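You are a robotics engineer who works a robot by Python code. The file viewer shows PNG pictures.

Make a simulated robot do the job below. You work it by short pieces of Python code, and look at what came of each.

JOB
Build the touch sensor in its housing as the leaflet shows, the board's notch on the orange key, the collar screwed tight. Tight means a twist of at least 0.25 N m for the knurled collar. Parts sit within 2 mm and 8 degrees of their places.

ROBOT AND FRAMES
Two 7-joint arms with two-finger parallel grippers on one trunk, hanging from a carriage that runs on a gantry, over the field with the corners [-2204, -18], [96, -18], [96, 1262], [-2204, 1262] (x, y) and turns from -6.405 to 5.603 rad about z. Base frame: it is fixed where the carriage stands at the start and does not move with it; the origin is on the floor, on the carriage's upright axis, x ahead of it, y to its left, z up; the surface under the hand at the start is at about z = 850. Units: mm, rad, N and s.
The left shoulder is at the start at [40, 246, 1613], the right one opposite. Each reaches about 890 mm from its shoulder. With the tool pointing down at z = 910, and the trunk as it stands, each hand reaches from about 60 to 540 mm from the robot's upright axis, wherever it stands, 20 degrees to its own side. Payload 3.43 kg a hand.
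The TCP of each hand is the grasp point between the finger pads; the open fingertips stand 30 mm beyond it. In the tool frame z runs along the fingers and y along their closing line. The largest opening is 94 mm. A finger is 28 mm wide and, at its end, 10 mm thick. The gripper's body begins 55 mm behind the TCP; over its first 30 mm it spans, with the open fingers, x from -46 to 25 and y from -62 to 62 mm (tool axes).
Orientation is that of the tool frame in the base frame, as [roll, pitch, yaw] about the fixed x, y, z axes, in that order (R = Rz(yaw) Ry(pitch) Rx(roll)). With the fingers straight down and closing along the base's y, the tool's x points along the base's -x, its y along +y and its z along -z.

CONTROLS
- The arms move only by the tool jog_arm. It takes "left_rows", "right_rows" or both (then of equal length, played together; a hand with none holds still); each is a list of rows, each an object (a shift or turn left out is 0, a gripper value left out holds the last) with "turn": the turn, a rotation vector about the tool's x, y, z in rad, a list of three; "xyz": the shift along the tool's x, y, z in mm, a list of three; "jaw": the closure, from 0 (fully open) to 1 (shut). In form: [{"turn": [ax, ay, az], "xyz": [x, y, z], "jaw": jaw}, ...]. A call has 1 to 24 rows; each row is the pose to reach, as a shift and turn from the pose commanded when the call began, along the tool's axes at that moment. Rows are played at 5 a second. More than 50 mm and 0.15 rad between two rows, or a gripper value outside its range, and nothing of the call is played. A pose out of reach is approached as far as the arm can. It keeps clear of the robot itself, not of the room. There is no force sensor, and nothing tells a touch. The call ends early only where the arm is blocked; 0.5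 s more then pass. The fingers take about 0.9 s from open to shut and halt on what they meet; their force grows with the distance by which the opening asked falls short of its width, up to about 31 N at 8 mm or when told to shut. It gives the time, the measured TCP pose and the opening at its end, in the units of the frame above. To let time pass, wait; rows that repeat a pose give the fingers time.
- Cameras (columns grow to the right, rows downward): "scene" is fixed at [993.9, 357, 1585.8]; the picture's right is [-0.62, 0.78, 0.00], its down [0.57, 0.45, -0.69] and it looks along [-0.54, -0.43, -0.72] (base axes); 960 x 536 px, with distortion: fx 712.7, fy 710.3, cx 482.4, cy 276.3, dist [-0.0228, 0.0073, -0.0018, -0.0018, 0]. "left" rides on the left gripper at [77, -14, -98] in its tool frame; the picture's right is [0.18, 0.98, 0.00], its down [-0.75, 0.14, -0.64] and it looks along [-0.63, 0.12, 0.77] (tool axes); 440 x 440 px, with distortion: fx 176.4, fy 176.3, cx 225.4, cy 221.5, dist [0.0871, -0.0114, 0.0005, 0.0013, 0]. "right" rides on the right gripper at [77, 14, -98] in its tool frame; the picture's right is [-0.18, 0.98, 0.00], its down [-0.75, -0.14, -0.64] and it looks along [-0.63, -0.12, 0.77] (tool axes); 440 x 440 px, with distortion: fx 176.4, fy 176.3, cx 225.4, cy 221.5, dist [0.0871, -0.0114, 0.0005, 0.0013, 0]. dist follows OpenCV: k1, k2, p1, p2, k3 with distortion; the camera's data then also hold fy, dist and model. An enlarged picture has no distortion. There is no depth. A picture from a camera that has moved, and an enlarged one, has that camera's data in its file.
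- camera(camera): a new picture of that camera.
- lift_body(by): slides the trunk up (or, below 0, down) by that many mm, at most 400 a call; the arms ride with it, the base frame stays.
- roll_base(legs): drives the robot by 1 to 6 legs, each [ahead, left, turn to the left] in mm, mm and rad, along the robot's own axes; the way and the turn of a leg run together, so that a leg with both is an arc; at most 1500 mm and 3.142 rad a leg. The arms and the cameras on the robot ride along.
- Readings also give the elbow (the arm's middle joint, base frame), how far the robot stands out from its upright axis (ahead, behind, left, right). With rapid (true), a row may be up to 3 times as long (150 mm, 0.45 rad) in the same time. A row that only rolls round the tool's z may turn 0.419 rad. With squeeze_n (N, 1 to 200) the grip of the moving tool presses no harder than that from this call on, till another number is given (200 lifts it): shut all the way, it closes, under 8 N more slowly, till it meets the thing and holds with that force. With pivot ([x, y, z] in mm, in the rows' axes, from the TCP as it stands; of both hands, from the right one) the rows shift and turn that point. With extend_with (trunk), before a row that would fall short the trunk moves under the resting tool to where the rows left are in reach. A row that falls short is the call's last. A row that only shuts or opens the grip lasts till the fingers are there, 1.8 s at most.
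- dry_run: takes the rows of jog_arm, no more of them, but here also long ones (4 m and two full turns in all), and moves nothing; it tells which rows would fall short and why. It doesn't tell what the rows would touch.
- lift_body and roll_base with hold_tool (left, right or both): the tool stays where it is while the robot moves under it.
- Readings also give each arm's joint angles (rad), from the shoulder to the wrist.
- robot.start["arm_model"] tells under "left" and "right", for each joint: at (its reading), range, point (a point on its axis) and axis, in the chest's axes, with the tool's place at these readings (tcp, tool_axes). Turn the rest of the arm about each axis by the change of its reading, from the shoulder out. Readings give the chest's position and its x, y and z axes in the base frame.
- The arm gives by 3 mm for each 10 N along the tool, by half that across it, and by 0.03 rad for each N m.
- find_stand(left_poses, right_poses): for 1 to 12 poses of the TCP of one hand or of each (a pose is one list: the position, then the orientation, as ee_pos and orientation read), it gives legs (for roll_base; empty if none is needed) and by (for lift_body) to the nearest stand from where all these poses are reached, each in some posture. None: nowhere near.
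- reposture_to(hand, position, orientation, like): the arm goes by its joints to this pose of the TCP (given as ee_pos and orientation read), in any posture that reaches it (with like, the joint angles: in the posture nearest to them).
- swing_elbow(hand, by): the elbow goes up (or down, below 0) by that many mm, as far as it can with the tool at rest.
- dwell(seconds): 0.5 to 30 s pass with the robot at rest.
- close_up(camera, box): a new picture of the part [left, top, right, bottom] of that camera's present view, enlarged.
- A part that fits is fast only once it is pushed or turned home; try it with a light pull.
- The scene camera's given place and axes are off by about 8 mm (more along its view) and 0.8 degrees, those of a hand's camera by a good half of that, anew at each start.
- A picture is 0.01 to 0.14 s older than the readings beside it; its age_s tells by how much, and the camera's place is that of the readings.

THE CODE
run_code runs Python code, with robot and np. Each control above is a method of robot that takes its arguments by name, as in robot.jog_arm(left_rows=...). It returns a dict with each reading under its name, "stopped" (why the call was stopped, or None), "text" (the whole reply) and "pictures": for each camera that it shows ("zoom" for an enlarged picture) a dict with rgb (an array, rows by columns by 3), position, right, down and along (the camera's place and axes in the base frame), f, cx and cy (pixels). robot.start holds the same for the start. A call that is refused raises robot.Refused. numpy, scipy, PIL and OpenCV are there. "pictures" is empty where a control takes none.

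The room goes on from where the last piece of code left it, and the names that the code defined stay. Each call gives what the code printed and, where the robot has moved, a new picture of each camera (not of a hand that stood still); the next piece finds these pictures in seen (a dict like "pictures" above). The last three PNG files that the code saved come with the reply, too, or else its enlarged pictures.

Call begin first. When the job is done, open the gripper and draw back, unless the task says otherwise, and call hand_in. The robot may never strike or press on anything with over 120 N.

Request:
begin()

```text
The code runs in /workdir/runs/start0.
time_s: 0.0
left_ee_pos: [600.0, 153.4, 1189.8]
left_orientation: [-3.14, 0.001, 3.141]
left_width: 93.6
left_joint angles: [0.557, -0.084, -0.162, 1.196, 0.084, -1.759, 0.099]
left_elbow: [241.6, 211.4, 1342.5]
right_ee_pos: [420.2, -257.3, 1084.1]
right_orientation: [-3.14, 0.002, 3.14]
right_width: 94.1
right_joint angles: [-0.038, 0.003, 0.014, 1.698, 0.052, -1.658, -0.066]
right_elbow: [58.9, -249.0, 1275.6]
trunk travel left (down, up): [-766.0, 15.0]
robot x, y, heading: [-1.8, -0.7, -0.003]
stands out: [646.0, 94.0, 308.0, 319.0]
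chest position: [-0.7, -1.2, 1613.4]
chest axes: [[1.0, 0.0, 0.0], [0.0, 1.0, 0.0], [0.0, 0.0, 1.0]]
at 0 s; pictures: scene, right, left
```

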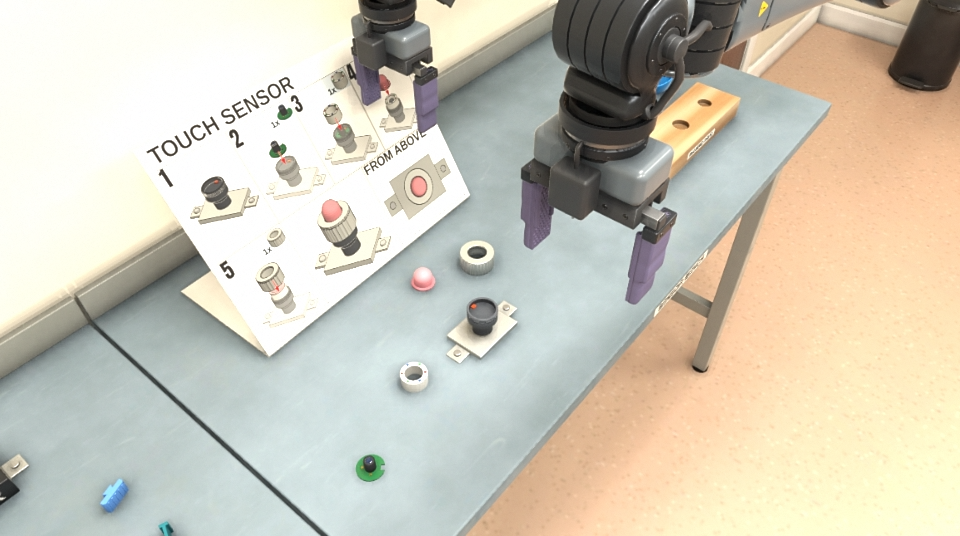

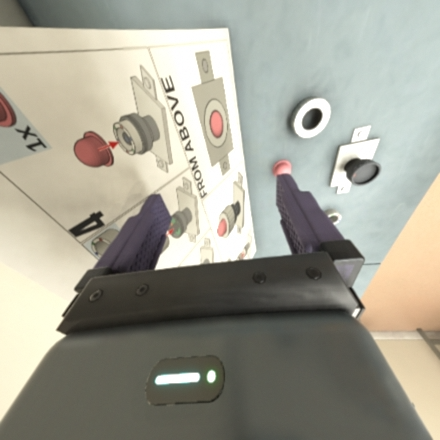

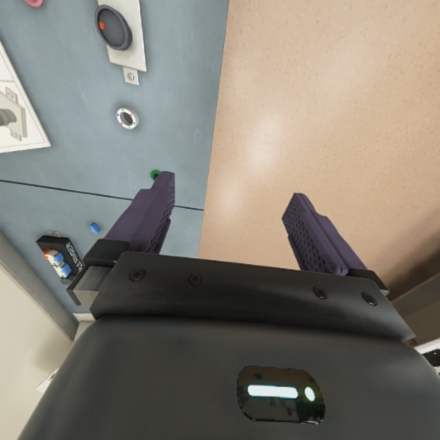

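```python
import json
print({k:(v if k not in('pictures',) else None) for k,v in robot.start.items()})
from PIL import Image
def save(p,name):
    Image.fromarray(p['rgb']).save(name)
r=robot.close_up(camera='scene',box=[140,50,480,360]); p=r['pictures']['zoom']; print(p['rgb'].shape,{k:v for k,v in p.items() if k!='rgb'}); save(p,'a.png')
r=robot.close_up(camera='scene',box=[340,220,560,500]); save(r['pictures']['zoom'],'b.png')
```

```text
{'stopped': None, 'text': 'time_s: 0.0\nleft_ee_pos: [600.0, 153.4, 1189.8]\nleft_orientation: [-3.14, 0.001, 3.141]\nleft_width: 93.6\nleft_joint angles: [0.557, -0.084, -0.162, 1.196, 0.084, -1.759, 0.099]\nleft_elbow: [241.6, 211.4, 1342.5]\nright_ee_pos: [420.2, -257.3, 1084.1]\nright_orientation: [-3.14, 0.002, 3.14]\nright_width: 94.1\nright_joint angles: [-0.038, 0.003, 0.014, 1.698, 0.052, -1.658, -0.066]\nright_elbow: [58.9, -249.0, 1275.6]\ntrunk travel left (down, up): [-766.0, 15.0]\nrobot x, y, heading: [-1.8, -0.7, -0.003]\nstands out: [646.0, 94.0, 308.0, 319.0]\nchest position: [-0.7, -1.2, 1613.4]\nchest axes: [[1.0, 0.0, 0.0], [0.0, 1.0, 0.0], [0.0, 0.0, 1.0]]', 'time_s': 0.0, 'left_ee_pos': [600.0, 153.4, 1189.8], 'left_orientation': [-3.14, 0.001, 3.141], 'left_width': 93.6, 'left_joint angles': [0.557, -0.084, -0.162, 1.196, 0.084, -1.759, 0.099], 'left_elbow': [241.6, 211.4, 1342.5], 'right_ee_pos': [420.2, -257.3, 1084.1], 'right_orientation': [-3.14, 0.002, 3.14], 'right_width': 94.1, 'right_joint angles': [-0.038, 0.003, 0.014, 1.698, 0.052, -1.658, -0.066], 'right_elbow': [58.9, -249.0, 1275.6], 'trunk travel left (down, up)': [-766.0, 15.0], 'robot x, y, heading': [-1.8, -0.7, -0.003], 'stands out': [646.0, 94.0, 308.0, 319.0], 'chest position': [-0.7, -1.2, 1613.4], 'chest axes': [[1.0, 0.0, 0.0], [0.0, 1.0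, 0.0], [0.0, 0.0, 1.0]], 'pictures': None, 'arm_model': {'left': {'at': [0.55641, -0.08343, -0.16249, 1.19607, 0.0836, -1.75842, 0.09966], 'range': [[-1.15192, 2.96706], [-0.40143, 2.56563], [-2.56563, 2.56563], [0.03491, 2.51327], [-1.46608, 1.46608], [-2.00713, 2.00713], [-3.00197, 3.00197]], 'point': [[40.0, 173.2, 0.0], [40.0, 246.2, 0.0], [93.5, 237.7, -86.0], [244.3, 212.9, -270.0], [523.5, 161.3, -248.2], [599.9, 153.6, -233.6], [599.9, 153.6, -288.6]], 'axis': [[0.0, -1.0, 0.0], [0.8492, 0.0, 0.5281], [-0.5263, 0.0833, 0.8462], [-0.1807, -0.9834, -0.0156], [-0.1856, 0.0186, 0.9825], [-0.0994, -0.9951, 0.0], [0.0001, 0.0, 1.0]], 'slides': [False, False, False, False, False, False, False], 'tcp': [599.9, 153.6, -423.6], 'tool_axes': [[-1.0, -0.0002, 0.0001], [-0.0002, 1.0, 0.0], [-0.0001, 0.0, -1.0]]}, 'right': {'at': [-0.0391, 0.00401, 0.01466, 1.69768, 0.05253, -1.65876, -0.06685], 'range': [[-1.15192, 2.96706], [-0.40143, 2.56563], [-2.56563, 2.56563], [0.03491, 2.51327], [-1.46608, 1.46608], [-2.00713, 2.00713], [-3.00197, 3.00197]], 'point': [[40.0, -173.2, 0.0], [40.0, -246.2, 0.0], [36.0, -246.6, -101.5], [58.0, -248.0, -339.7], [342.7, -252.2, -346.0], [420.3, -257.4, -339.2], [420.3, -257.4, -394.2]], 'axis': [[0.0, -1.0, 0.0], [-0.9992, 0.0, 0.0391], [-0.0391, -0.0041, -0.9992], [-0.0145, -0.9999, 0.0046], [0.0877, -0.0059, -0.9961], [-0.0667, -0.9978, 0.0], [0.0, 0.0, -1.0]], 'slides': [False, False, False, False, False, False, False], 'tcp': [420.4, -257.4, -529.2], 'tool_axes': [[-1.0, 0.0, 0.0], [0.0, 1.0, 0.0], [0.0, 0.0, -1.0]]}}}
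(538, 960, 3) {'position': array([ 993.9,  357. , 1585.8]), 'right': array([-0.6221,  0.7829,  0.    ]), 'down': array([ 0.5662,  0.4499, -0.6907]), 'along': array([-0.5407, -0.4297, -0.7232]), 'f': 1227.4, 'cx': 777.6, 'cy': 391.7, 'age_s': 0.072}
at 0 s; pictures: a.png, b.png
```

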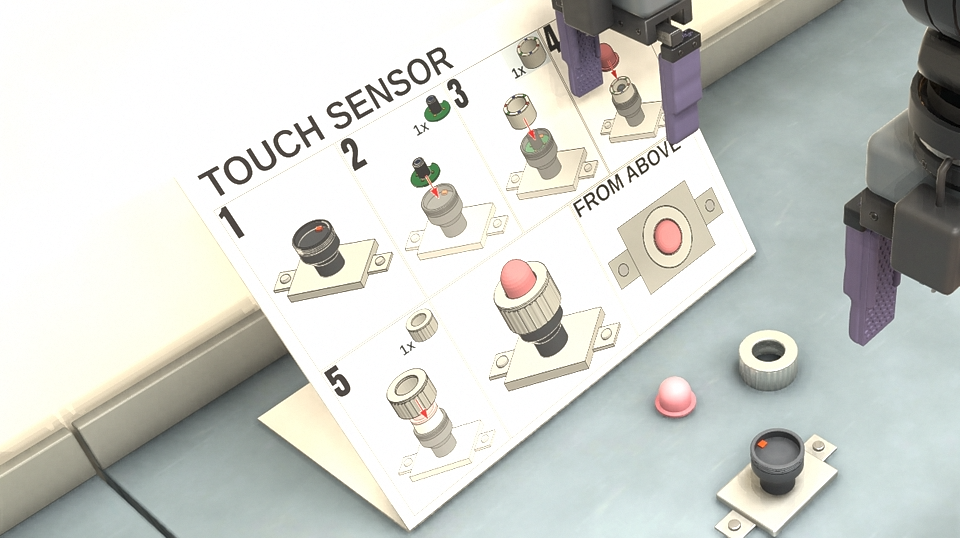

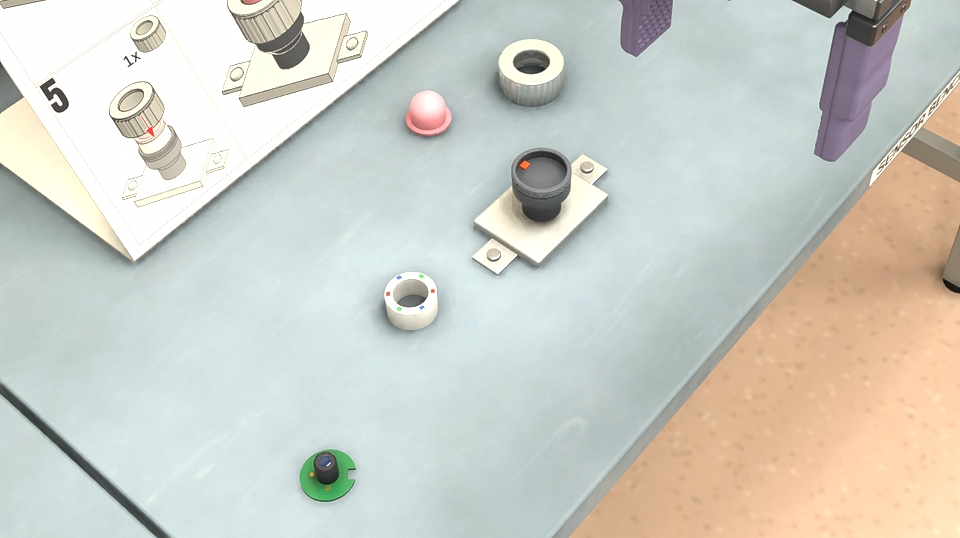

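```python
r=robot.close_up(camera='scene',box=[180,90,340,230]); save(r['pictures']['zoom'],'a.png')
r=robot.close_up(camera='scene',box=[300,60,440,180]); save(r['pictures']['zoom'],'b.png')
r=robot.close_up(camera='scene',box=[220,190,400,340]); save(r['pictures']['zoom'],'c.png')
```

```text
at 0 s; pictures: a.png, b.png, c.png
```

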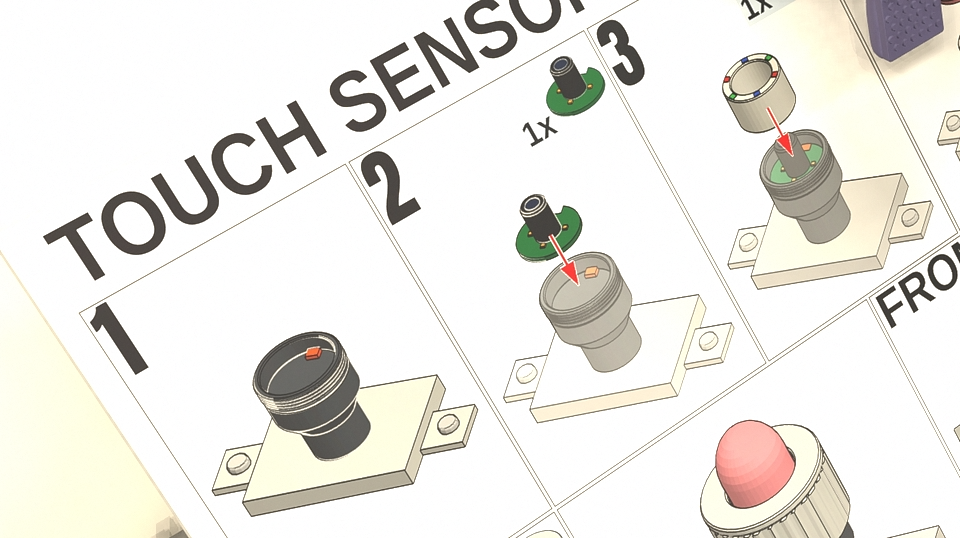

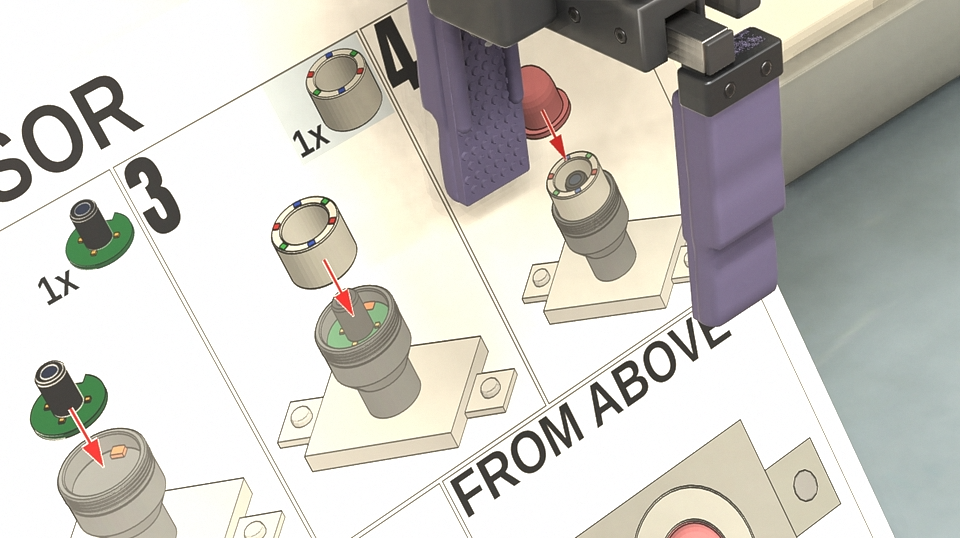

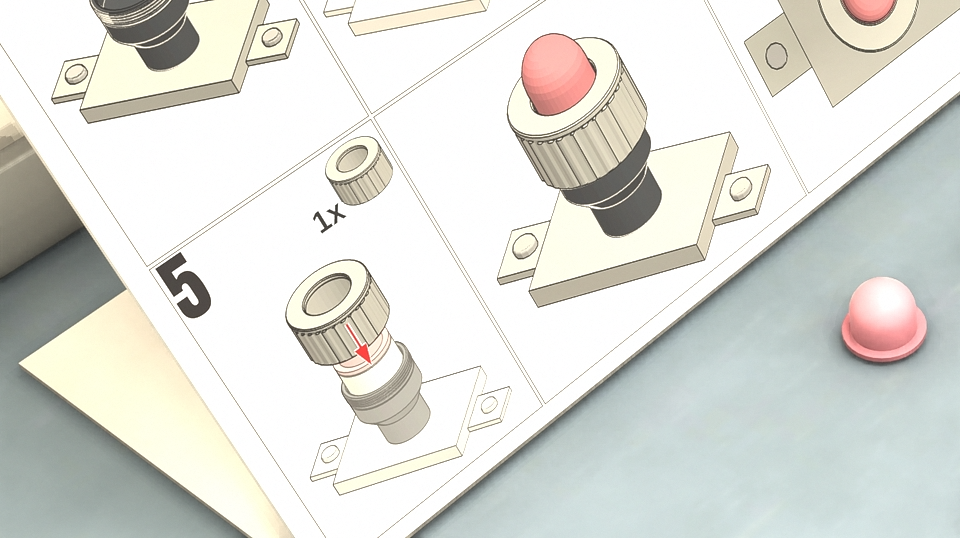

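```python
r=robot.close_up(camera='scene',box=[400,240,560,350]); save(r['pictures']['zoom'],'a.png')
r=robot.close_up(camera='scene',box=[320,360,480,490]); save(r['pictures']['zoom'],'b.png')
r=robot.close_up(camera='right',box=[0,20,240,260]); save(r['pictures']['zoom'],'c.png')
```

```text
at 0 s; pictures: a.png, b.png, c.png
```

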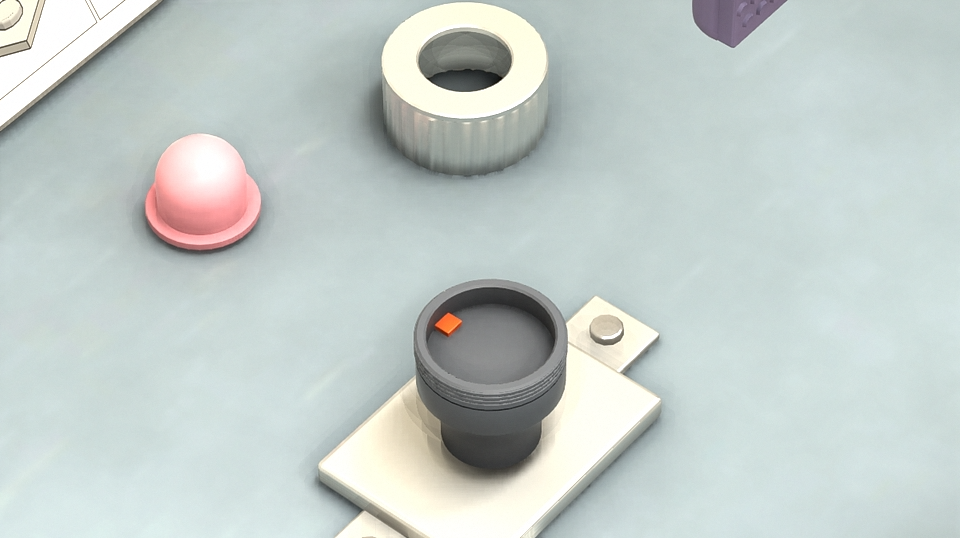

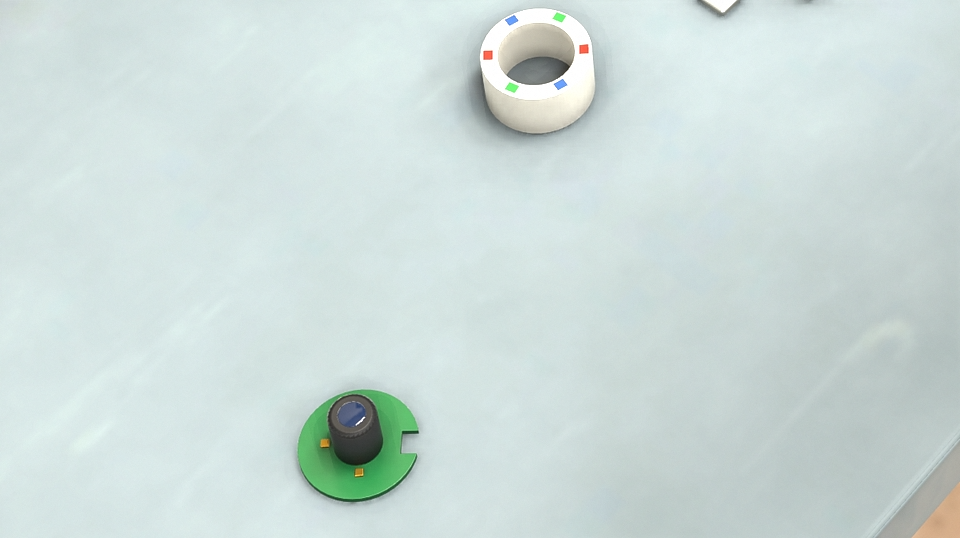

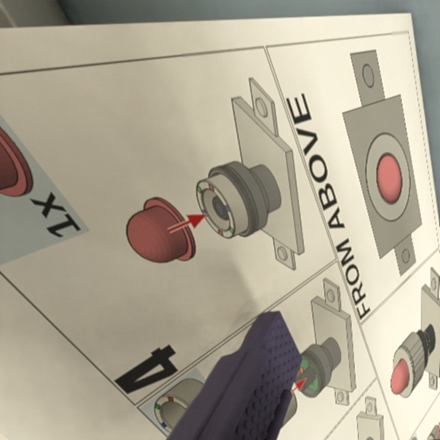

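```python
import cv2
from scipy.spatial.transform import Rotation as Rot
np.set_printoptions(precision=3,suppress=True)
for k,p in robot.start['pictures'].items(): print(k,{a:b for a,b in p.items() if a!='rgb'})
def Kof(p):
    return np.array([[p['f'],0,p['cx']],[0,p.get('fy',p['f']),p['cy']],[0,0,1.]])
def ray(p,u,v):
    d=np.array(p.get('dist',[0,0,0,0,0]),float)
    xy=cv2.undistortPointsIter(np.array([[[u,v]]],float),Kof(p),d,None,None,(3,100,1e-9))[0,0]
    w=np.array(p['right'])*xy[0]+np.array(p['down'])*xy[1]+np.array(p['along'])
    return np.array(p['position'],float),w/np.linalg.norm(w)
def onz(p,u,v,z):
    o,w=ray(p,u,v); return o+w*(z-o[2])/w[2]
def proj(p,P):
    P=np.atleast_2d(P).astype(float)-np.array(p['position'])
    c=np.stack([P@np.array(p['right']),P@np.array(p['down']),P@np.array(p['along'])],1)
    d=np.array(p.get('dist',[0,0,0,0,0]),float)
    return cv2.projectPoints(c,np.zeros(3),np.zeros(3),Kof(p),d)[0][:,0]
def tri(rays):
    A=np.zeros((3,3));b=np.zeros(3)
    for o,w in rays:
        M=np.eye(3)-np.outer(w,w);A+=M;b+=M@o
    P=np.linalg.solve(A,b)
    return P,[np.linalg.norm(np.cross(P-o,w)) for o,w in rays]
S=robot.start['pictures']
for n,(u,v,z) in dict(board=(370,468,852),ring=(414,372,870),house=(482,310,900),base=(482,332,858),dome=(423,281,853),collar=(477,252,872),lf1=(269,356,850),lf2=(470,196,850),lftop=(137,143,1050)).items():
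    print(n,onz(S['scene'],u,v,z))
print(tri([ray(S['scene'],482,310),ray(S['left'],113,27),ray(S['right'],364,172)]))
print(tri([ray(S['scene'],414,372),ray(S['left'],126,117)]))
print(tri([ray(S['scene'],477,251),ray(S['right'],313,118)]))
```

```text
scene {'position': array([ 993.9,  357. , 1585.8]), 'right': array([-0.622,  0.783,  0.   ]), 'down': array([ 0.566,  0.45 , -0.691]), 'along': array([-0.541, -0.43 , -0.723]), 'f': 712.7, 'cx': 482.4, 'cy': 276.3, 'fy': 710.3, 'dist': array([-0.023,  0.007, -0.002, -0.002,  0.   ]), 'model': 'radial', 'age_s': 0.072}
right {'position': array([ 342.7, -243.8, 1183.2]), 'right': array([0.183, 0.983, 0.   ]), 'down': array([ 0.753, -0.141,  0.642]), 'along': array([ 0.632, -0.118, -0.766]), 'f': 176.4, 'cx': 225.4, 'cy': 221.5, 'fy': 176.3, 'dist': array([ 0.087, -0.011,  0.001,  0.001,  0.   ]), 'model': 'radial', 'age_s': 0.027}
left {'position': array([ 523.2,  139.3, 1288. ]), 'right': array([-0.183,  0.983, -0.001]), 'down': array([0.754, 0.141, 0.642]), 'along': array([ 0.631,  0.116, -0.767]), 'f': 176.4, 'cx': 225.4, 'cy': 221.5, 'fy': 176.3, 'dist': array([ 0.087, -0.011,  0.001,  0.001,  0.   ]), 'model': 'radial', 'age_s': 0.047}
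board [760.799   9.102 852.   ]
ring [639.133 -32.456 870.   ]
house [528.086 -13.836 900.   ]
base [529.605 -12.643 858.   ]
dome [ 505.441 -138.345  853.   ]
collar [ 427.252 -103.189  872.   ]
lf1 [ 727.021 -206.782  850.   ]
lf2 [ 316.572 -206.579  850.   ]
lftop [ 682.565 -450.493 1050.   ]
(array([518.894, -30.207, 882.668]), [np.float64(7.300007319523593), np.float64(3.0370530956019395), np.float64(6.9678316095742705)])
(array([635.733, -40.914, 863.919]), [np.float64(4.566747914410399), np.float64(4.5667479144103735)])
(array([ 422.328, -116.17 ,  861.062]), [np.float64(7.039745699143325), np.float64(7.039745699143435)])
at 0 s; pictures: none, as the robot has not moved
```

```python
def show(r):
    print(r['text'])
r=robot.roll_base(legs=[[0,120,0],[85,110,0]]); show(r)
```

```text
time_s: 2.4
left_ee_pos: [682.1, 382.3, 1190.8]
left_orientation: [-3.14, 0.001, 3.141]
left_width: 93.6
left_joint angles: [0.557, -0.084, -0.162, 1.196, 0.084, -1.759, 0.099]
left_elbow: [329.8, 444.6, 1343.9]
right_ee_pos: [501.5, -27.1, 1083.3]
right_orientation: [-3.14, 0.002, 3.14]
right_width: 94.1
right_joint angles: [-0.038, 0.003, 0.014, 1.698, 0.052, -1.658, -0.066]
right_elbow: [141.3, -19.8, 1272.2]
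trunk travel left (down, up): [-766.0, 15.0]
robot x, y, heading: [81.2, 235.3, 0.001]
stands out: [646.0, 94.0, 308.0, 319.0]
chest position: [81.3, 230.5, 1613.3]
chest axes: [[1.0, -0.0005, 0.0], [0.0005, 1.0, 0.0001], [0.0, -0.0001, 1.0]]
at 2 s; pictures: scene, right, left
```

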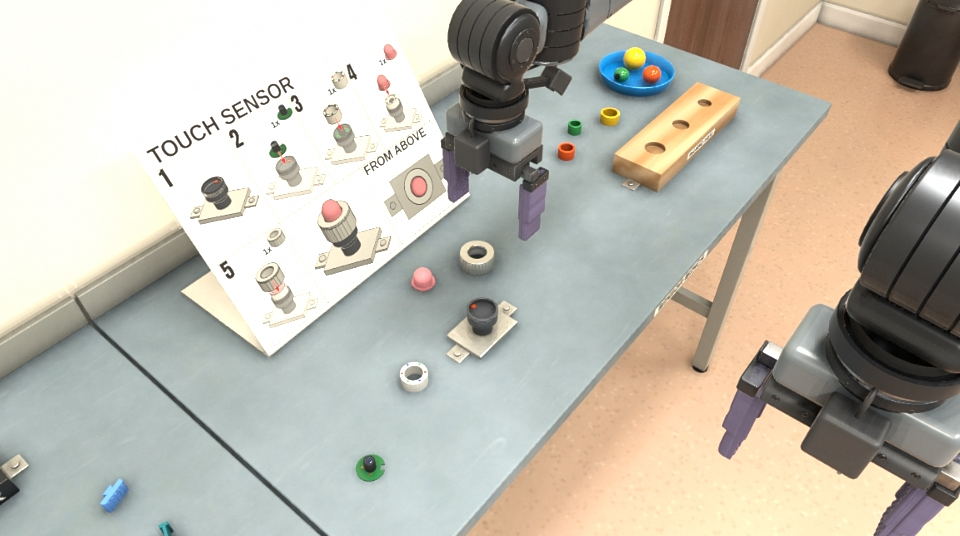

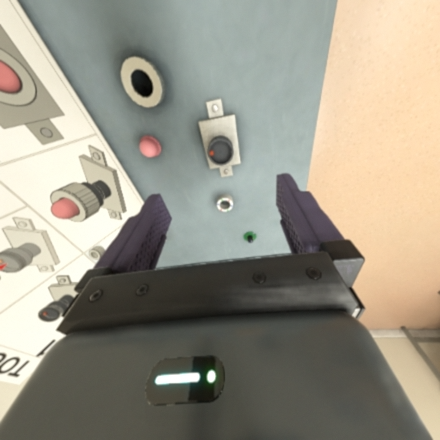

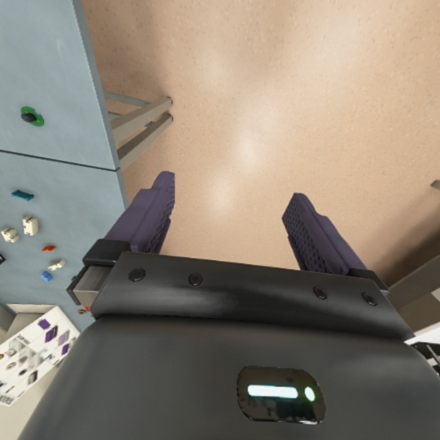

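```python
LAST={'r':r}
def upd(r):
    if 'right_ee_pos' in r: LAST['r']=r
    return r
def pose(h,r=None):
    r=r or LAST['r']
    return np.array(r[h+'_ee_pos'],float),Rot.from_euler('xyz',r[h+'_orientation']).as_matrix()
RD=np.diag([-1.,1,-1])
def Rz(a): return Rot.from_rotvec([0,0,a]).as_matrix()
def Rdown(a=0): return Rz(a)@RD
AM=robot.start['arm_model']
def fk(h,q):
    m=AM[h];P=np.array(m['tcp'],float);R=np.array(m['tool_axes'],float).T
    for i in range(6,-1,-1):
        a=np.array(m['axis'][i]);a=a/np.linalg.norm(a);p=np.array(m['point'][i])
        Q=Rot.from_rotvec(a*(q[i]-m['at'][i])).as_matrix();P=Q@(P-p)+p;R=Q@R
    return P,R
from scipy.optimize import least_squares
def ik(h,P,R,chest,q0):
    rg=np.array(AM[h]['range'])
    def f(q):
        p,r_=fk(h,q)
        return np.r_[p+chest-P,300*Rot.from_matrix(r_@R.T).as_rotvec(),1.0*(q-q0)]
    s=least_squares(f,np.clip(q0,rg[:,0]+.01,rg[:,1]-.01),bounds=(rg[:,0],rg[:,1]))
    return s.x,np.linalg.norm(s.fun[:6])
q0=np.array(r['right_joint angles'])
for dz in (0,-100,-150,-200,-250,-300):
    print(dz)
    for P in ([758,5,890],[637,-38,890],[520,-25,930],[424,-112,885],[520,-25,1050]):
        q,e=ik('right',np.array(P,float),RD,np.array([81.3,230.5,1613.3+dz]),q0);print('  ',P,q,round(e,1))
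```

```text
0
   [758, 5, 890] [ 0.757 -0.022 -0.024  0.179 -0.    -0.789  0.033] 116.9
   [637, -38, 890] [ 0.668  0.027  0.034  0.179 -0.    -0.801 -0.043] 36.3
   [520, -25, 930] [ 0.128 -0.007  0.032  1.069  0.031 -1.196 -0.06 ] 0.0
   [424, -112, 885] [-0.061  0.038  0.249  1.126 -0.11  -1.074 -0.15 ] 0.0
   [520, -25, 1050] [ 0.02  -0.     0.014  1.54   0.051 -1.56  -0.065] 0.0
-100
   [758, 5, 890] [ 0.868 -0.025 -0.021  0.179 -0.    -0.959  0.033] 60.4
   [637, -38, 890] [ 0.483  0.015  0.044  0.754  0.021 -1.237 -0.065] 0.0
   [520, -25, 930] [ 0.028 -0.003  0.017  1.476  0.049 -1.503 -0.066] 0.0
   [424, -112, 885] [-0.179 -0.038  0.304  1.562 -0.091 -1.378 -0.217] 0.0
   [520, -25, 1050] [ 0.032  0.014  0.003  1.804  0.052 -1.836 -0.054] 0.0
-150
   [758, 5, 890] [ 0.929 -0.026 -0.02   0.179 -0.    -1.053  0.033] 35.9
   [637, -38, 890] [ 0.41   0.013  0.04   1.01   0.03  -1.42  -0.072] 0.0
   [520, -25, 930] [ 0.015  0.004  0.01   1.628  0.053 -1.643 -0.062] 0.0
   [424, -112, 885] [-0.204 -0.064  0.312  1.731 -0.055 -1.517 -0.263] 0.0
   [520, -25, 1050] [ 0.068  0.019  0.002  1.905  0.048 -1.973 -0.048] 0.0
-200
   [758, 5, 890] [ 0.993 -0.027 -0.018  0.18   0.    -1.15   0.032] 14.1
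   [637, -38, 890] [ 0.38   0.014  0.035  1.193  0.037 -1.573 -0.075] 0.0
   [520, -25, 930] [ 0.023  0.011  0.005  1.758  0.053 -1.781 -0.056] 0.0
   [424, -112, 885] [-0.214 -0.069  0.304  1.879 -0.011 -1.654 -0.301] 0.0
   [520, -25, 1050] [ 0.078  0.002  0.023  1.991  0.    -2.007 -0.023] 25.0
-250
   [758, 5, 890] [ 0.929 -0.031 -0.015  0.432  0.03  -1.361  0.004] 0.0
   [637, -38, 890] [ 0.378  0.018  0.029  1.334  0.042 -1.712 -0.075] 0.0
   [520, -25, 930] [ 0.051  0.017  0.002  1.867  0.05  -1.918 -0.05 ] 0.0
   [424, -112, 885] [-0.207 -0.056  0.29   2.008  0.029 -1.794 -0.323] 0.0
   [520, -25, 1050] [ 0.082  0.002  0.023  2.07   0.    -2.007 -0.023] 57.9
-300
   [758, 5, 890] [ 0.855 -0.029 -0.025  0.707  0.047 -1.562 -0.009] 0.0
   [637, -38, 890] [ 0.397  0.023  0.025  1.446  0.043 -1.843 -0.073] 0.0
   [520, -25, 930] [ 0.079  0.002  0.023  1.958  0.    -2.007 -0.023] 11.8
   [424, -112, 885] [-0.181 -0.031  0.278  2.121  0.056 -1.938 -0.332] 0.0
   [520, -25, 1050] [ 0.095  0.002  0.023  2.139  0.    -2.007 -0.023] 90.4
at 2 s; pictures: none, as the robot has not moved
```

```python
JAW={'left':0.,'right':0.}
def brief(r,h='right'):
    print('t',r['time_s'],h,r[h+'_ee_pos'],r[h+'_orientation'],'w',r[h+'_width'],'q',r[h+'_joint angles'],'STOP:'+str(r['stopped']) if r['stopped'] else '')
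def mkrows(h,dP,dR,step=30,astep=0.12,jaw=None,n=None):
    # dP: base-frame shift; dR: base-frame rotation vector
    P,R=pose(h)
    t=R.T@np.array(dP,float); w=R.T@np.array(dR,float)
    n=n or max(1,int(np.ceil(max(np.linalg.norm(t)/step,np.linalg.norm(w)/astep))))
    rows=[{'xyz':(t*(i/n)).tolist(),'turn':(w*(i/n)).tolist()} for i in range(1,n+1)]
    if jaw is not None:
        for x in rows: x['jaw']=float(jaw)
    return rows
def rel(h,dP=(0,0,0),dR=(0,0,0),step=30,astep=0.12,jaw=None,quiet=False,hold=0,**kw):
    dP=np.array(dP,float);dR=np.array(dR,float)
    n=max(1,int(np.ceil(max(np.linalg.norm(dP)/step,np.linalg.norm(dR)/astep))))
    k=int(np.ceil(n/(24-hold)))
    for i in range(k):
        rows=mkrows(h,dP/k,dR/k,step,astep,jaw)
        rows+= [rows[-1]]*hold
        r=upd(robot.jog_arm(**{h+'_rows':rows},**kw))
        if r['stopped']: print(r['text']);break
    if not quiet: brief(r,h)
    return r
def go(h,P=None,R=None,**kw):
    P0,R0=pose(h)
    dP=np.zeros(3) if P is None else np.array(P,float)-P0
    dR=np.zeros(3) if R is None else Rot.from_matrix(R@R0.T).as_rotvec()
    return rel(h,dP,dR,**kw)
def cam(c):
    r=robot.camera(camera=c); upd(r); return r['pictures'][c]
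def zoom(c,box):
    r=robot.close_up(camera=c,box=[float(b) for b in box]); upd(r); return r['pictures']['zoom']
def zoomat(c,P,half,p=None):
    p=p or cam(c); u,v=proj(p,P)[0]; H,W=p['rgb'].shape[:2]
    hv=half*H/W
    u=np.clip(u,half,W-half);v=np.clip(v,hv,H-hv)
    return zoom(c,[round(u-half),round(v-hv),round(u+half),round(v+hv)])
r=upd(robot.lift_body(by=-130,hold_tool='right'));show(r)
r=go('right',[520,-25,1000],RD);print(r.keys(),r['pictures'].keys()); print(r['text'])
```

```text
time_s: 3.6
left_ee_pos: [681.4, 383.8, 1155.8]
left_orientation: [-3.14, 0.001, 3.141]
left_width: 93.6
left_joint angles: [0.555, -0.086, -0.152, 1.194, 0.047, -1.756, 0.127]
left_elbow: [325.4, 444.8, 1310.5]
right_ee_pos: [502.0, -26.5, 1083.9]
right_orientation: [-3.14, 0.003, 3.14]
right_width: 94.1
right_joint angles: [-0.035, 0.007, 0.014, 1.785, 0.045, -1.751, -0.058]
right_elbow: [141.4, -18.0, 1237.4]
right hand out of reach, approached as far as the arm can: row 1
trunk travel left (down, up): [-731.0, 50.0]
robot x, y, heading: [81.6, 235.6, 0.001]
stands out: [646.0, 94.0, 308.0, 319.0]
chest position: [81.5, 229.7, 1580.4]
chest axes: [[1.0, -0.0006, 0.0001], [0.0006, 1.0, 0.0], [-0.0001, 0.0, 1.0]]
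t 4.6 right [519.5, -26.6, 999.5] [-3.14, 0.0, 3.14] w 94.1 q [0.023, -0.002, 0.021, 1.489, 0.042, -1.513, -0.063] 
dict_keys(['stopped', 'text', 'time_s', 'left_ee_pos', 'left_orientation', 'left_width', 'left_joint angles', 'left_elbow', 'right_ee_pos', 'right_orientation', 'right_width', 'right_joint angles', 'right_elbow', "right joints allow a turn about the tool's z of", 'trunk travel left (down, up)', 'robot x, y, heading', 'stands out', 'chest position', 'chest axes', 'pictures']) dict_keys([])
time_s: 4.6
left_ee_pos: [681.0, 383.8, 1155.3]
left_orientation: [-3.14, 0.001, 3.141]
left_width: 93.6
left_joint angles: [0.555, -0.086, -0.154, 1.194, 0.047, -1.754, 0.127]
left_elbow: [325.4, 444.8, 1310.5]
right_ee_pos: [519.5, -26.6, 999.5]
right_orientation: [-3.14, 0.0, 3.14]
right_width: 94.1
right_joint angles: [0.023, -0.002, 0.021, 1.489, 0.042, -1.513, -0.063]
right_elbow: [161.5, -13.2, 1244.0]
right joints allow a turn about the tool's z of: [2.618, -4.887]
trunk travel left (down, up): [-731.0, 50.0]
robot x, y, heading: [81.6, 235.6, 0.001]
stands out: [646.0, 94.0, 308.0, 319.0]
chest position: [81.4, 229.7, 1580.5]
chest axes: [[1.0, -0.0006, -0.0001], [0.0006, 1.0, -0.0001], [0.0001, 0.0001, 1.0]]
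at 5 s; pictures: scene, right, left
```

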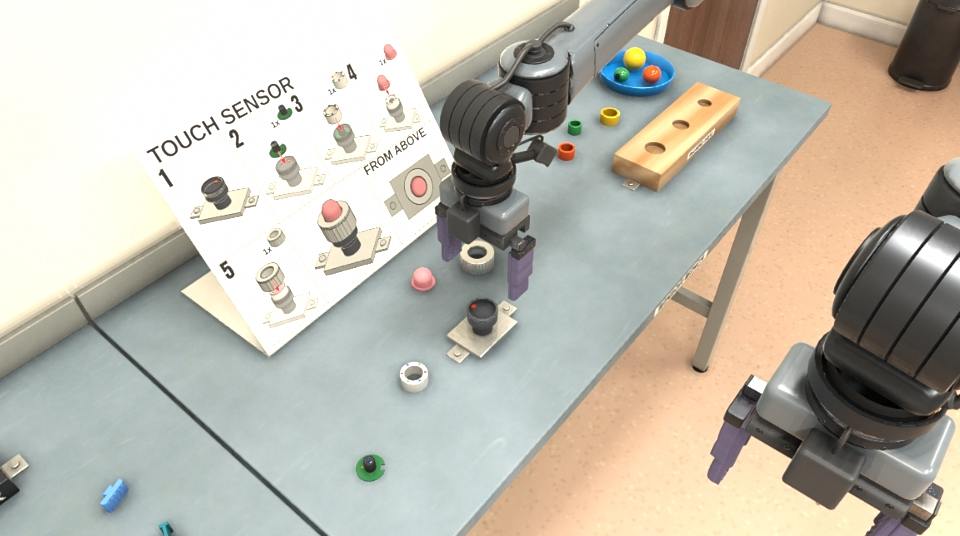

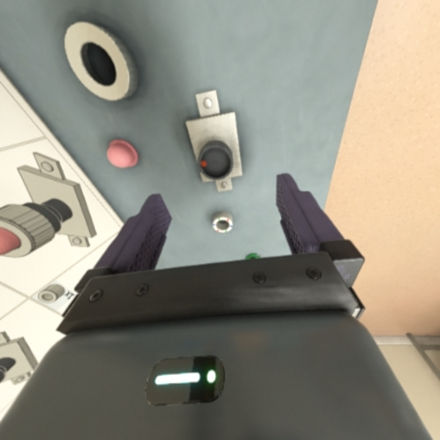

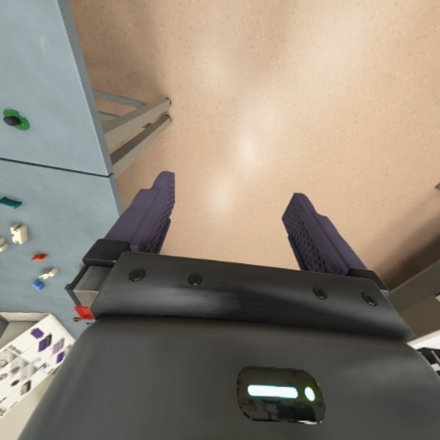

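```python
VIEWS=[]
def view(tag,P,half=45,h='right'):
    p=zoomat(h,P,half); p['tool']=pose(h); p['tag']=tag; VIEWS.append(p); return p
p=view('house',[520,-25,880],55); save(p,'a.png'); print({k:v for k,v in p.items() if k!='rgb'},p['rgb'].shape)
p=view('ring',[637,-38,865],37); save(p,'b.png')
print(robot.dry_run(right_rows=[{'xyz':[0,0,70]}])['text'])
```

```text
{'position': array([ 440.2,  -13.4, 1098.3]), 'right': array([0.186, 0.983, 0.   ]), 'down': array([ 0.755, -0.143,  0.639]), 'along': array([ 0.628, -0.119, -0.769]), 'f': 711.9, 'cx': 209.9, 'cy': 468.3, 'age_s': 0.039, 'tool': (array([519.5, -26.6, 999.5]), array([[-1.   ,  0.002, -0.   ],
       [ 0.002,  1.   , -0.002],
       [ 0.   , -0.002, -1.   ]])), 'tag': 'house'} (440, 440, 3)
every row is in reach
at 5 s; pictures: scene, a.png, b.png
```

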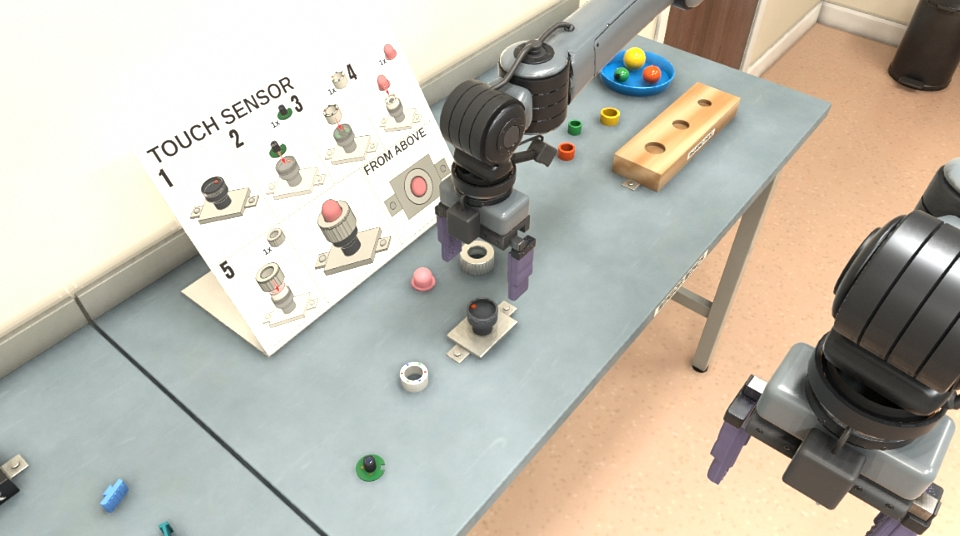

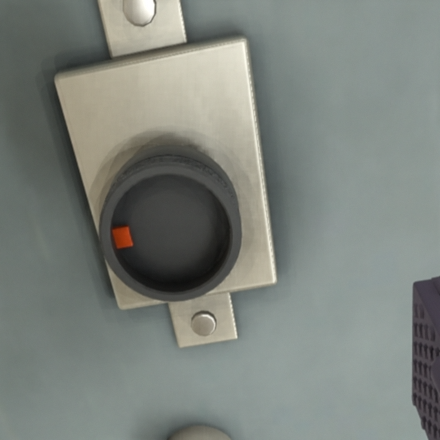

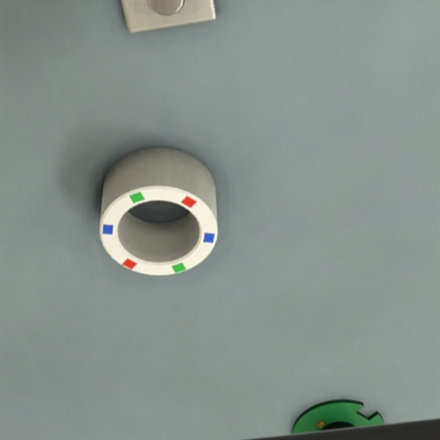

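```python
r=robot.camera(camera='right');print(r['text']);print({k:v for k,v in r['pictures']['right'].items() if k!='rgb'})
for i in range(3):
    r=upd(robot.dwell(seconds=0.5));brief(r); print(r['chest position'])
    p=cam('right');print(p['position'],p['right'],p['along'])
```

```text
taken
{'position': array([ 440.2,  -13.4, 1098.3]), 'right': array([0.186, 0.983, 0.   ]), 'down': array([ 0.755, -0.143,  0.639]), 'along': array([ 0.628, -0.119, -0.769]), 'f': 176.4, 'cx': 225.4, 'cy': 221.5, 'fy': 176.3, 'dist': array([ 0.087, -0.011,  0.001,  0.001,  0.   ]), 'model': 'radial', 'age_s': 0.039}
t 5.1 right [519.6, -26.2, 999.7] [-3.14, 0.002, 3.14] w 94.1 q [0.023, -0.002, 0.021, 1.491, 0.042, -1.511, -0.063] 
[81.5, 229.7, 1580.5]
[ 440.2  -13.  1098.4] [0.186 0.983 0.001] [ 0.63  -0.119 -0.768]
t 5.6 right [519.6, -26.3, 999.7] [-3.14, 0.002, 3.14] w 94.1 q [0.021, -0.002, 0.021, 1.491, 0.042, -1.511, -0.063] 
[81.5, 229.7, 1580.5]
[ 440.2  -13.  1098.4] [0.186 0.983 0.001] [ 0.63  -0.119 -0.768]
t 6.1 right [519.6, -26.3, 999.7] [-3.14, 0.002, 3.14] w 94.1 q [0.021, -0.002, 0.021, 1.491, 0.042, -1.511, -0.063] 
[81.5, 229.7, 1580.5]
[ 440.2  -13.  1098.4] [0.186 0.983 0.001] [ 0.629 -0.119 -0.768]
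at 6 s; pictures: scene
```

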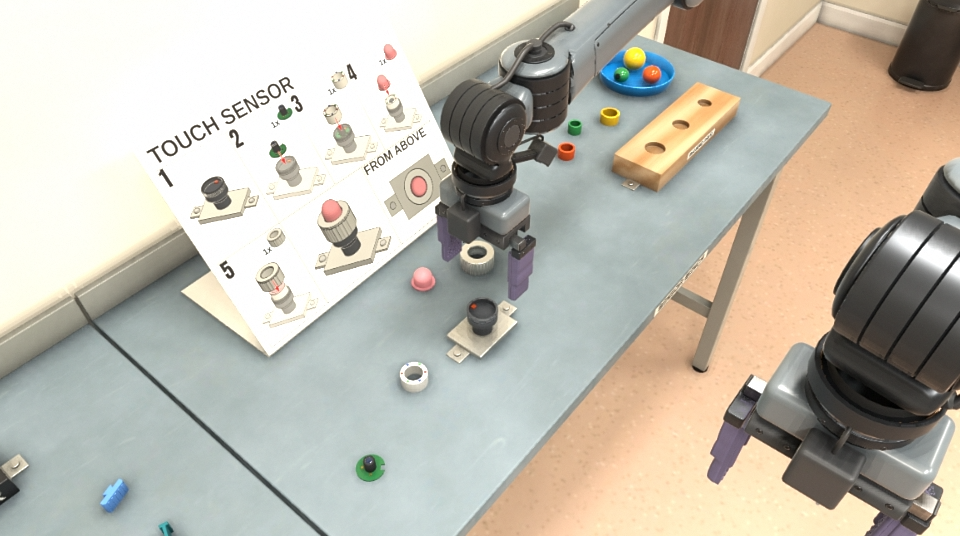

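```python
VIEWS=[]
def settle(h='right',s=0.5):
    r=upd(robot.dwell(seconds=s)); return r
def both():
    settle()
    full=cam('right')
    for tag,P,half in (('house',[520,-27,885],50),('ring',[637,-40,868],40)):
        u,v=proj(full,P)[0]
        if 15<u<425 and 15<v<262:
            p=zoomat('right',P,half,full); p['tool']=pose('right'); p['tag']=tag; VIEWS.append(p)
both()
for P,a in (([520,-25,960],0),([575,-30,950],0),([610,-10,960],0),([575,-30,980],0.8),([575,-30,970],1.57),([575,-30,1000],-0.8),([575,-30,970],-1.57)):
    R0=pose('right')[1]
    r=go('right',P,Rdown(a))
    if r['stopped'] or 'out of reach' in r['text']: print(r['text']);break
    both()
def sheet(ims,name,cols=4,sz=None):
    ims=[i if isinstance(i,np.ndarray) else i['rgb'] for i in ims]
    if sz: ims=[cv2.resize(i,sz,interpolation=cv2.INTER_AREA) for i in ims]
    h,w=ims[0].shape[:2];rows=-(-len(ims)//cols);o=np.zeros((rows*h,cols*w,3),np.uint8)
    for k,i in enumerate(ims): o[k//cols*h:k//cols*h+h,k%cols*w:k%cols*w+w]=i
    Image.fromarray(o).save(name)
sheet(VIEWS,'a.png',4,(300,300))
for p in VIEWS:
    P,R=p['tool'];print(p['tag'],R.T@(p['position']-P),R.T@p['along'],R.T@p['right'])
```

```text
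t 7.5 right [519.6, -24.8, 958.9] [-3.14, 0.002, 3.14] w 94.1 q [0.049, -0.005, 0.023, 1.347, 0.038, -1.395, -0.061] 
t 8.8 right [574.9, -29.8, 950.4] [3.133, -0.007, -3.141] w 94.1 q [0.244, -0.003, 0.042, 1.08, 0.026, -1.332, -0.066] 
t 10.1 right [610.5, -9.4, 961.1] [3.14, -0.001, -3.132] w 94.1 q [0.354, -0.014, -0.005, 0.958, 0.047, -1.314, -0.044] 
t 12.7 right [575.4, -31.4, 978.9] [3.141, -0.004, -2.348] w 94.1 q [0.229, 0.072, 0.019, 1.182, -0.379, -1.407, -0.457] 
t 14.9 right [574.3, -28.4, 971.3] [-3.134, -0.006, -1.569] w 94.1 q [0.276, 0.161, -0.07, 1.108, -0.7, -1.309, -0.866] 
t 19.7 right [574.1, -30.2, 998.6] [3.139, -0.005, 2.348] w 94.1 q [0.215, -0.044, 0.017, 1.262, 0.396, -1.471, 0.393] 
t 22.1 right [574.1, -30.2, 969.9] [-3.139, 0.004, 1.561] w 94.1 q [0.298, -0.143, 0.117, 1.084, 0.719, -1.306, 0.805] 
house [ 79.224  13.016 -98.88 ] [-0.628 -0.116  0.769] [-0.184  0.983 -0.002]
ring [ 79.224  13.016 -98.88 ] [-0.628 -0.116  0.769] [-0.184  0.983 -0.002]
house [ 77.826  14.419 -98.679] [-0.629 -0.117  0.768] [-0.184  0.983 -0.001]
ring [ 77.826  14.419 -98.679] [-0.629 -0.117  0.768] [-0.184  0.983 -0.001]
house [ 78.708  13.911 -99.627] [-0.632 -0.118  0.766] [-0.183  0.983  0.001]
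ring [ 78.708  13.911 -99.627] [-0.632 -0.118  0.766] [-0.183  0.983  0.001]
house [ 79.57   13.819 -97.699] [-0.632 -0.12   0.766] [-0.186  0.983  0.001]
ring [ 79.57   13.819 -97.699] [-0.632 -0.12   0.766] [-0.186  0.983  0.001]
house [ 77.637  14.607 -98.553] [-0.63  -0.12   0.767] [-0.184  0.983  0.003]
ring [ 77.637  14.607 -98.553] [-0.63  -0.12   0.767] [-0.184  0.983  0.003]
house [ 77.09   16.544 -97.568] [-0.631 -0.118  0.767] [-0.185  0.983 -0.002]
ring [ 77.09   16.544 -97.568] [-0.631 -0.118  0.767] [-0.185  0.983 -0.002]
house [ 76.759  14.061 -99.729] [-0.632 -0.118  0.766] [-0.185  0.983 -0.001]
ring [ 76.759  14.061 -99.729] [-0.632 -0.118  0.766] [-0.185  0.983 -0.001]
house [ 76.927  15.237 -99.372] [-0.629 -0.115  0.769] [-0.181  0.984 -0.   ]
ring [ 76.927  15.237 -99.372] [-0.629 -0.115  0.769] [-0.181  0.984 -0.   ]
at 23 s; pictures: scene, right, a.png
```

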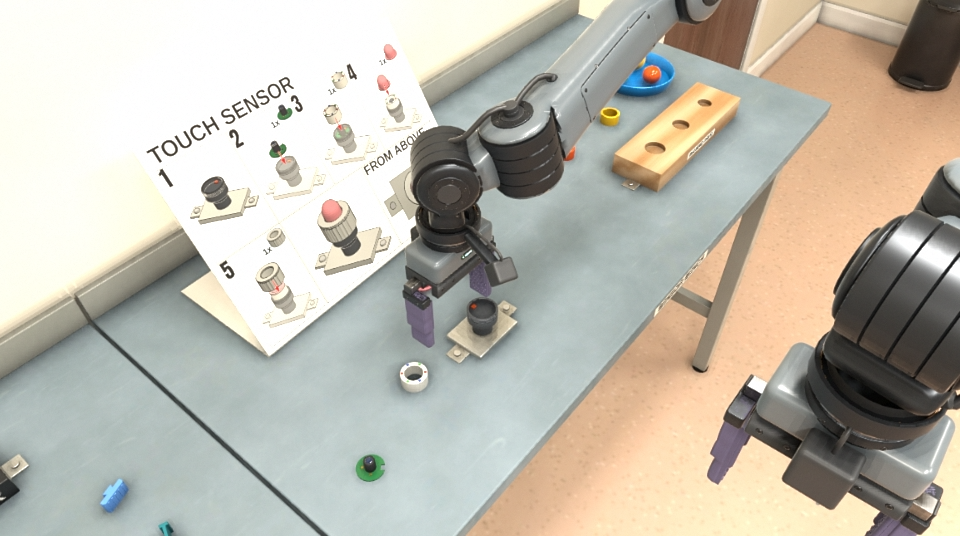

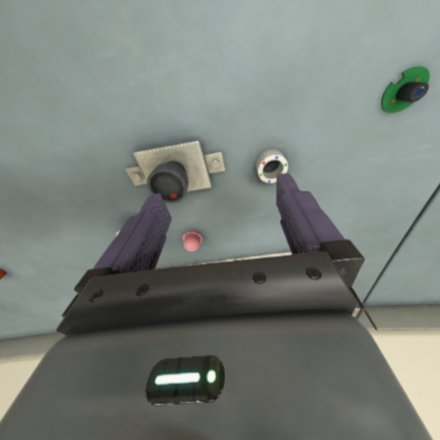

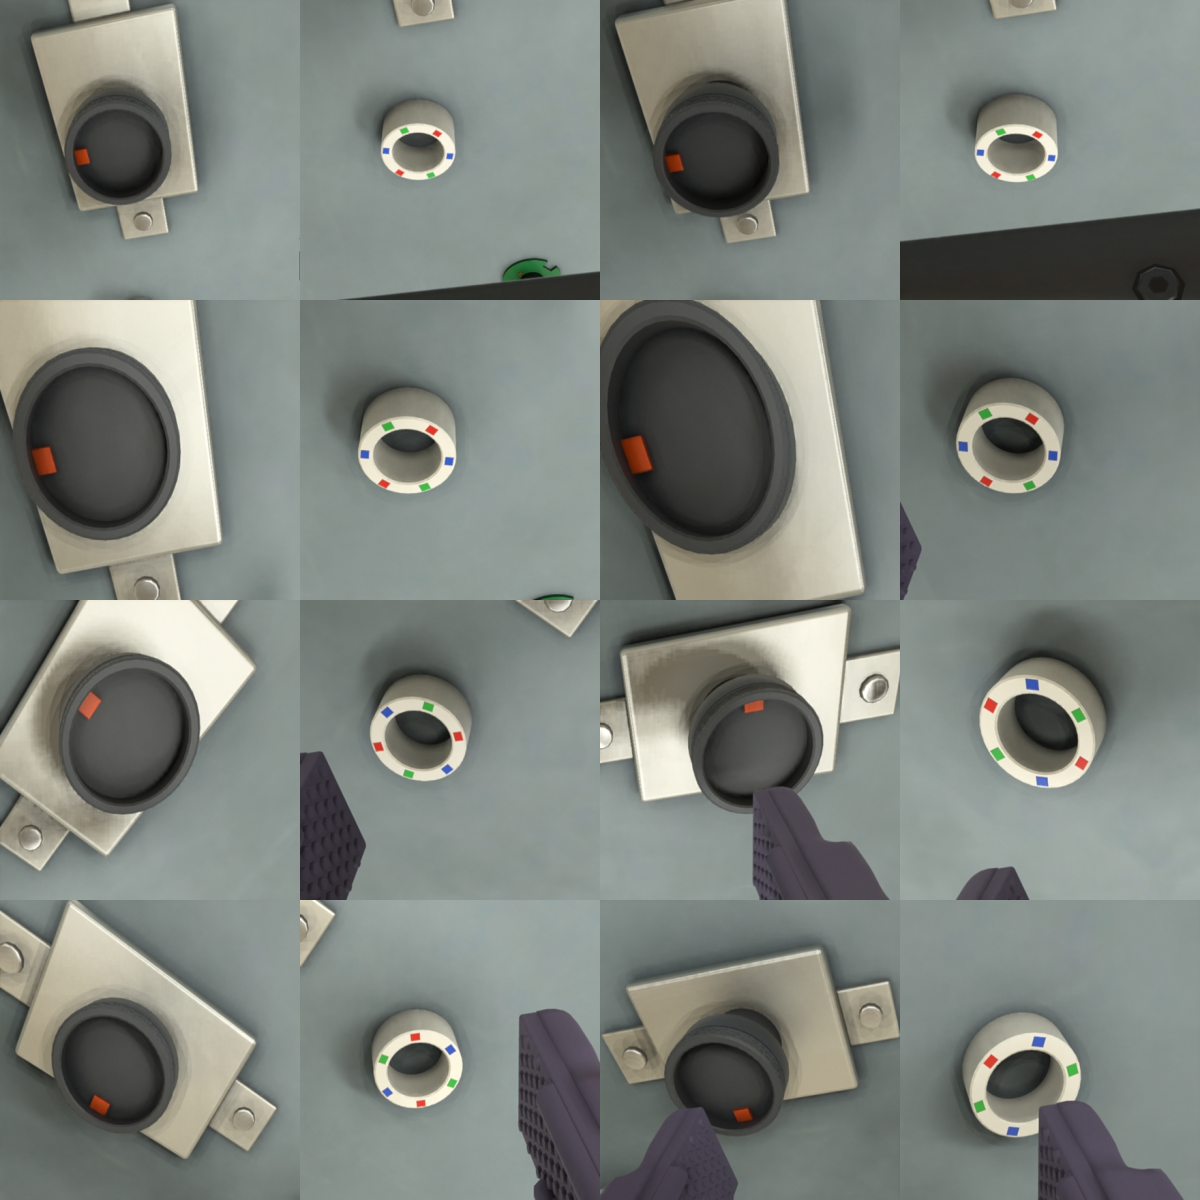

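```python
from scipy import ndimage as ndi
def blobs(mask,amin=8):
    l,n=ndi.label(mask);out=[]
    for i in range(1,n+1):
        ys,xs=np.nonzero(l==i)
        if len(xs)>=amin: out.append((xs.mean(),ys.mean(),len(xs)))
    return sorted(out,key=lambda t:-t[2])
def masks(rgb):
    a=rgb.astype(float);R,G,B=a[...,0],a[...,1],a[...,2]
    return dict(o=(R>G*1.5+10)&(R>B*1.8)&(R>90),r=(R>G*1.5)&(R>B*1.5)&(R>120),g=(G>R*1.35)&(G>B*1.3)&(G>120),b=(B>R*1.35)&(B>G*1.25)&(B>120))
OBS=[]
for i,p in enumerate(VIEWS):
    m=masks(p['rgb'])
    if p['tag']=='house':
        b=blobs(m['o'])
        if b: OBS.append((i,'key',b[0][:2]))
    else:
        L=[(c,b) for c in 'rgb' for b in blobs(m[c],25) if b[2]<400]
        L=[(c,b,onz(p,b[0],b[1],868)) for c,b in L]
        L=[x for x in L if np.linalg.norm(x[2][:2]-[637,-40])<30]
        g=[x[2] for x in L if x[0]=='b']; C=np.mean(g,0)
        for c,b,P in L:
            OBS.append((i,c+('+' if (P-C)[1 if c=='b' else 0]>0 else '-'),b[:2]))
names=sorted(set(o[1] for o in OBS));print(names,len(OBS))
def camR(p): 
    M=np.stack([p['right'],p['down'],p['along']],1);U,_,V=np.linalg.svd(M);return U@V
RC0=np.mean([p['tool'][1].T@camR(p) for p in VIEWS],0);U,_,V=np.linalg.svd(RC0);RC0=U@V
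TC0=np.array([77,14,-98.])
def corrected(p,x,mode):
    if mode=='cam': Rc=camR(p);Pc=np.array(p['position'])
    elif mode=='tool':
        P,R=p['tool'];Rc=R@RC0;Pc=P+R@TC0
    else:
        P,R=p['tool'];Rc=(R@RC0+camR(p))/2;Pc=(P+R@TC0+p['position'])/2
    Pc=Pc+Rc@x[:3];Rc=Rc@Rot.from_rotvec(x[3:6]).as_matrix()
    q=dict(p);q.update(position=Pc,right=Rc[:,0],down=Rc[:,1],along=Rc[:,2]);return q
def fit(mode):
    L0=np.array([tri([ray(VIEWS[i],*uv) for i,n,uv in OBS if n==k])[0] for k in names])
    def f(x):
        L=x[6:].reshape(-1,3);cs=[corrected(p,x,mode) for p in VIEWS];res=[]
        for i,n,uv in OBS:
            P=L[names.index(n)];d=(P-cs[i]['position'])@cs[i]['along']
            res+=list((proj(cs[i],P)[0]-uv)*d/cs[i]['f']*(1 if n=='key' else 0.45))
        return np.r_[res,x[:3]*0.03,x[3:6]*15]
    s=least_squares(f,np.r_[np.zeros(6),L0.ravel()]);return s
for mode in('cam','tool','avg'):
    s=fit(mode);print(mode,np.sqrt(np.mean(s.fun**2)),s.x[:3],s.x[3:6]);print(s.x[6:].reshape(-1,3))
```

```text
['b+', 'b-', 'g+', 'g-', 'key', 'r+', 'r-'] 54
cam 1.1915723879098117 [  5.914 -15.118   7.383] [-0.025  0.002 -0.028]
[[636.684 -32.686 860.713]
 [632.814 -58.017 856.054]
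 [646.567 -43.04  861.449]
 [618.887 -50.32  860.818]
 [516.449 -48.531 880.483]
 [642.186 -57.005 862.362]
 [622.765 -36.431 860.709]]
tool 1.193198552647383 [  7.504  15.356 -27.709] [-0.015 -0.001 -0.021]
[[637.622 -32.172 904.617]
 [633.523 -57.437 899.667]
 [647.444 -42.544 905.029]
 [619.661 -49.611 904.496]
 [517.039 -47.019 924.936]
 [644.167 -56.609 904.464]
 [623.583 -35.697 904.504]]
avg 1.1693621209649285 [ 6.636 -1.157 -8.517] [-0.019  0.001 -0.025]
[[637.137 -32.405 880.591]
 [633.165 -57.694 875.777]
 [646.994 -42.76  881.154]
 [619.271 -49.94  880.578]
 [516.765 -47.785 900.653]
 [643.192 -56.768 881.302]
 [623.164 -36.041 880.529]]
at 23 s; pictures: none, as the robot has not moved
```

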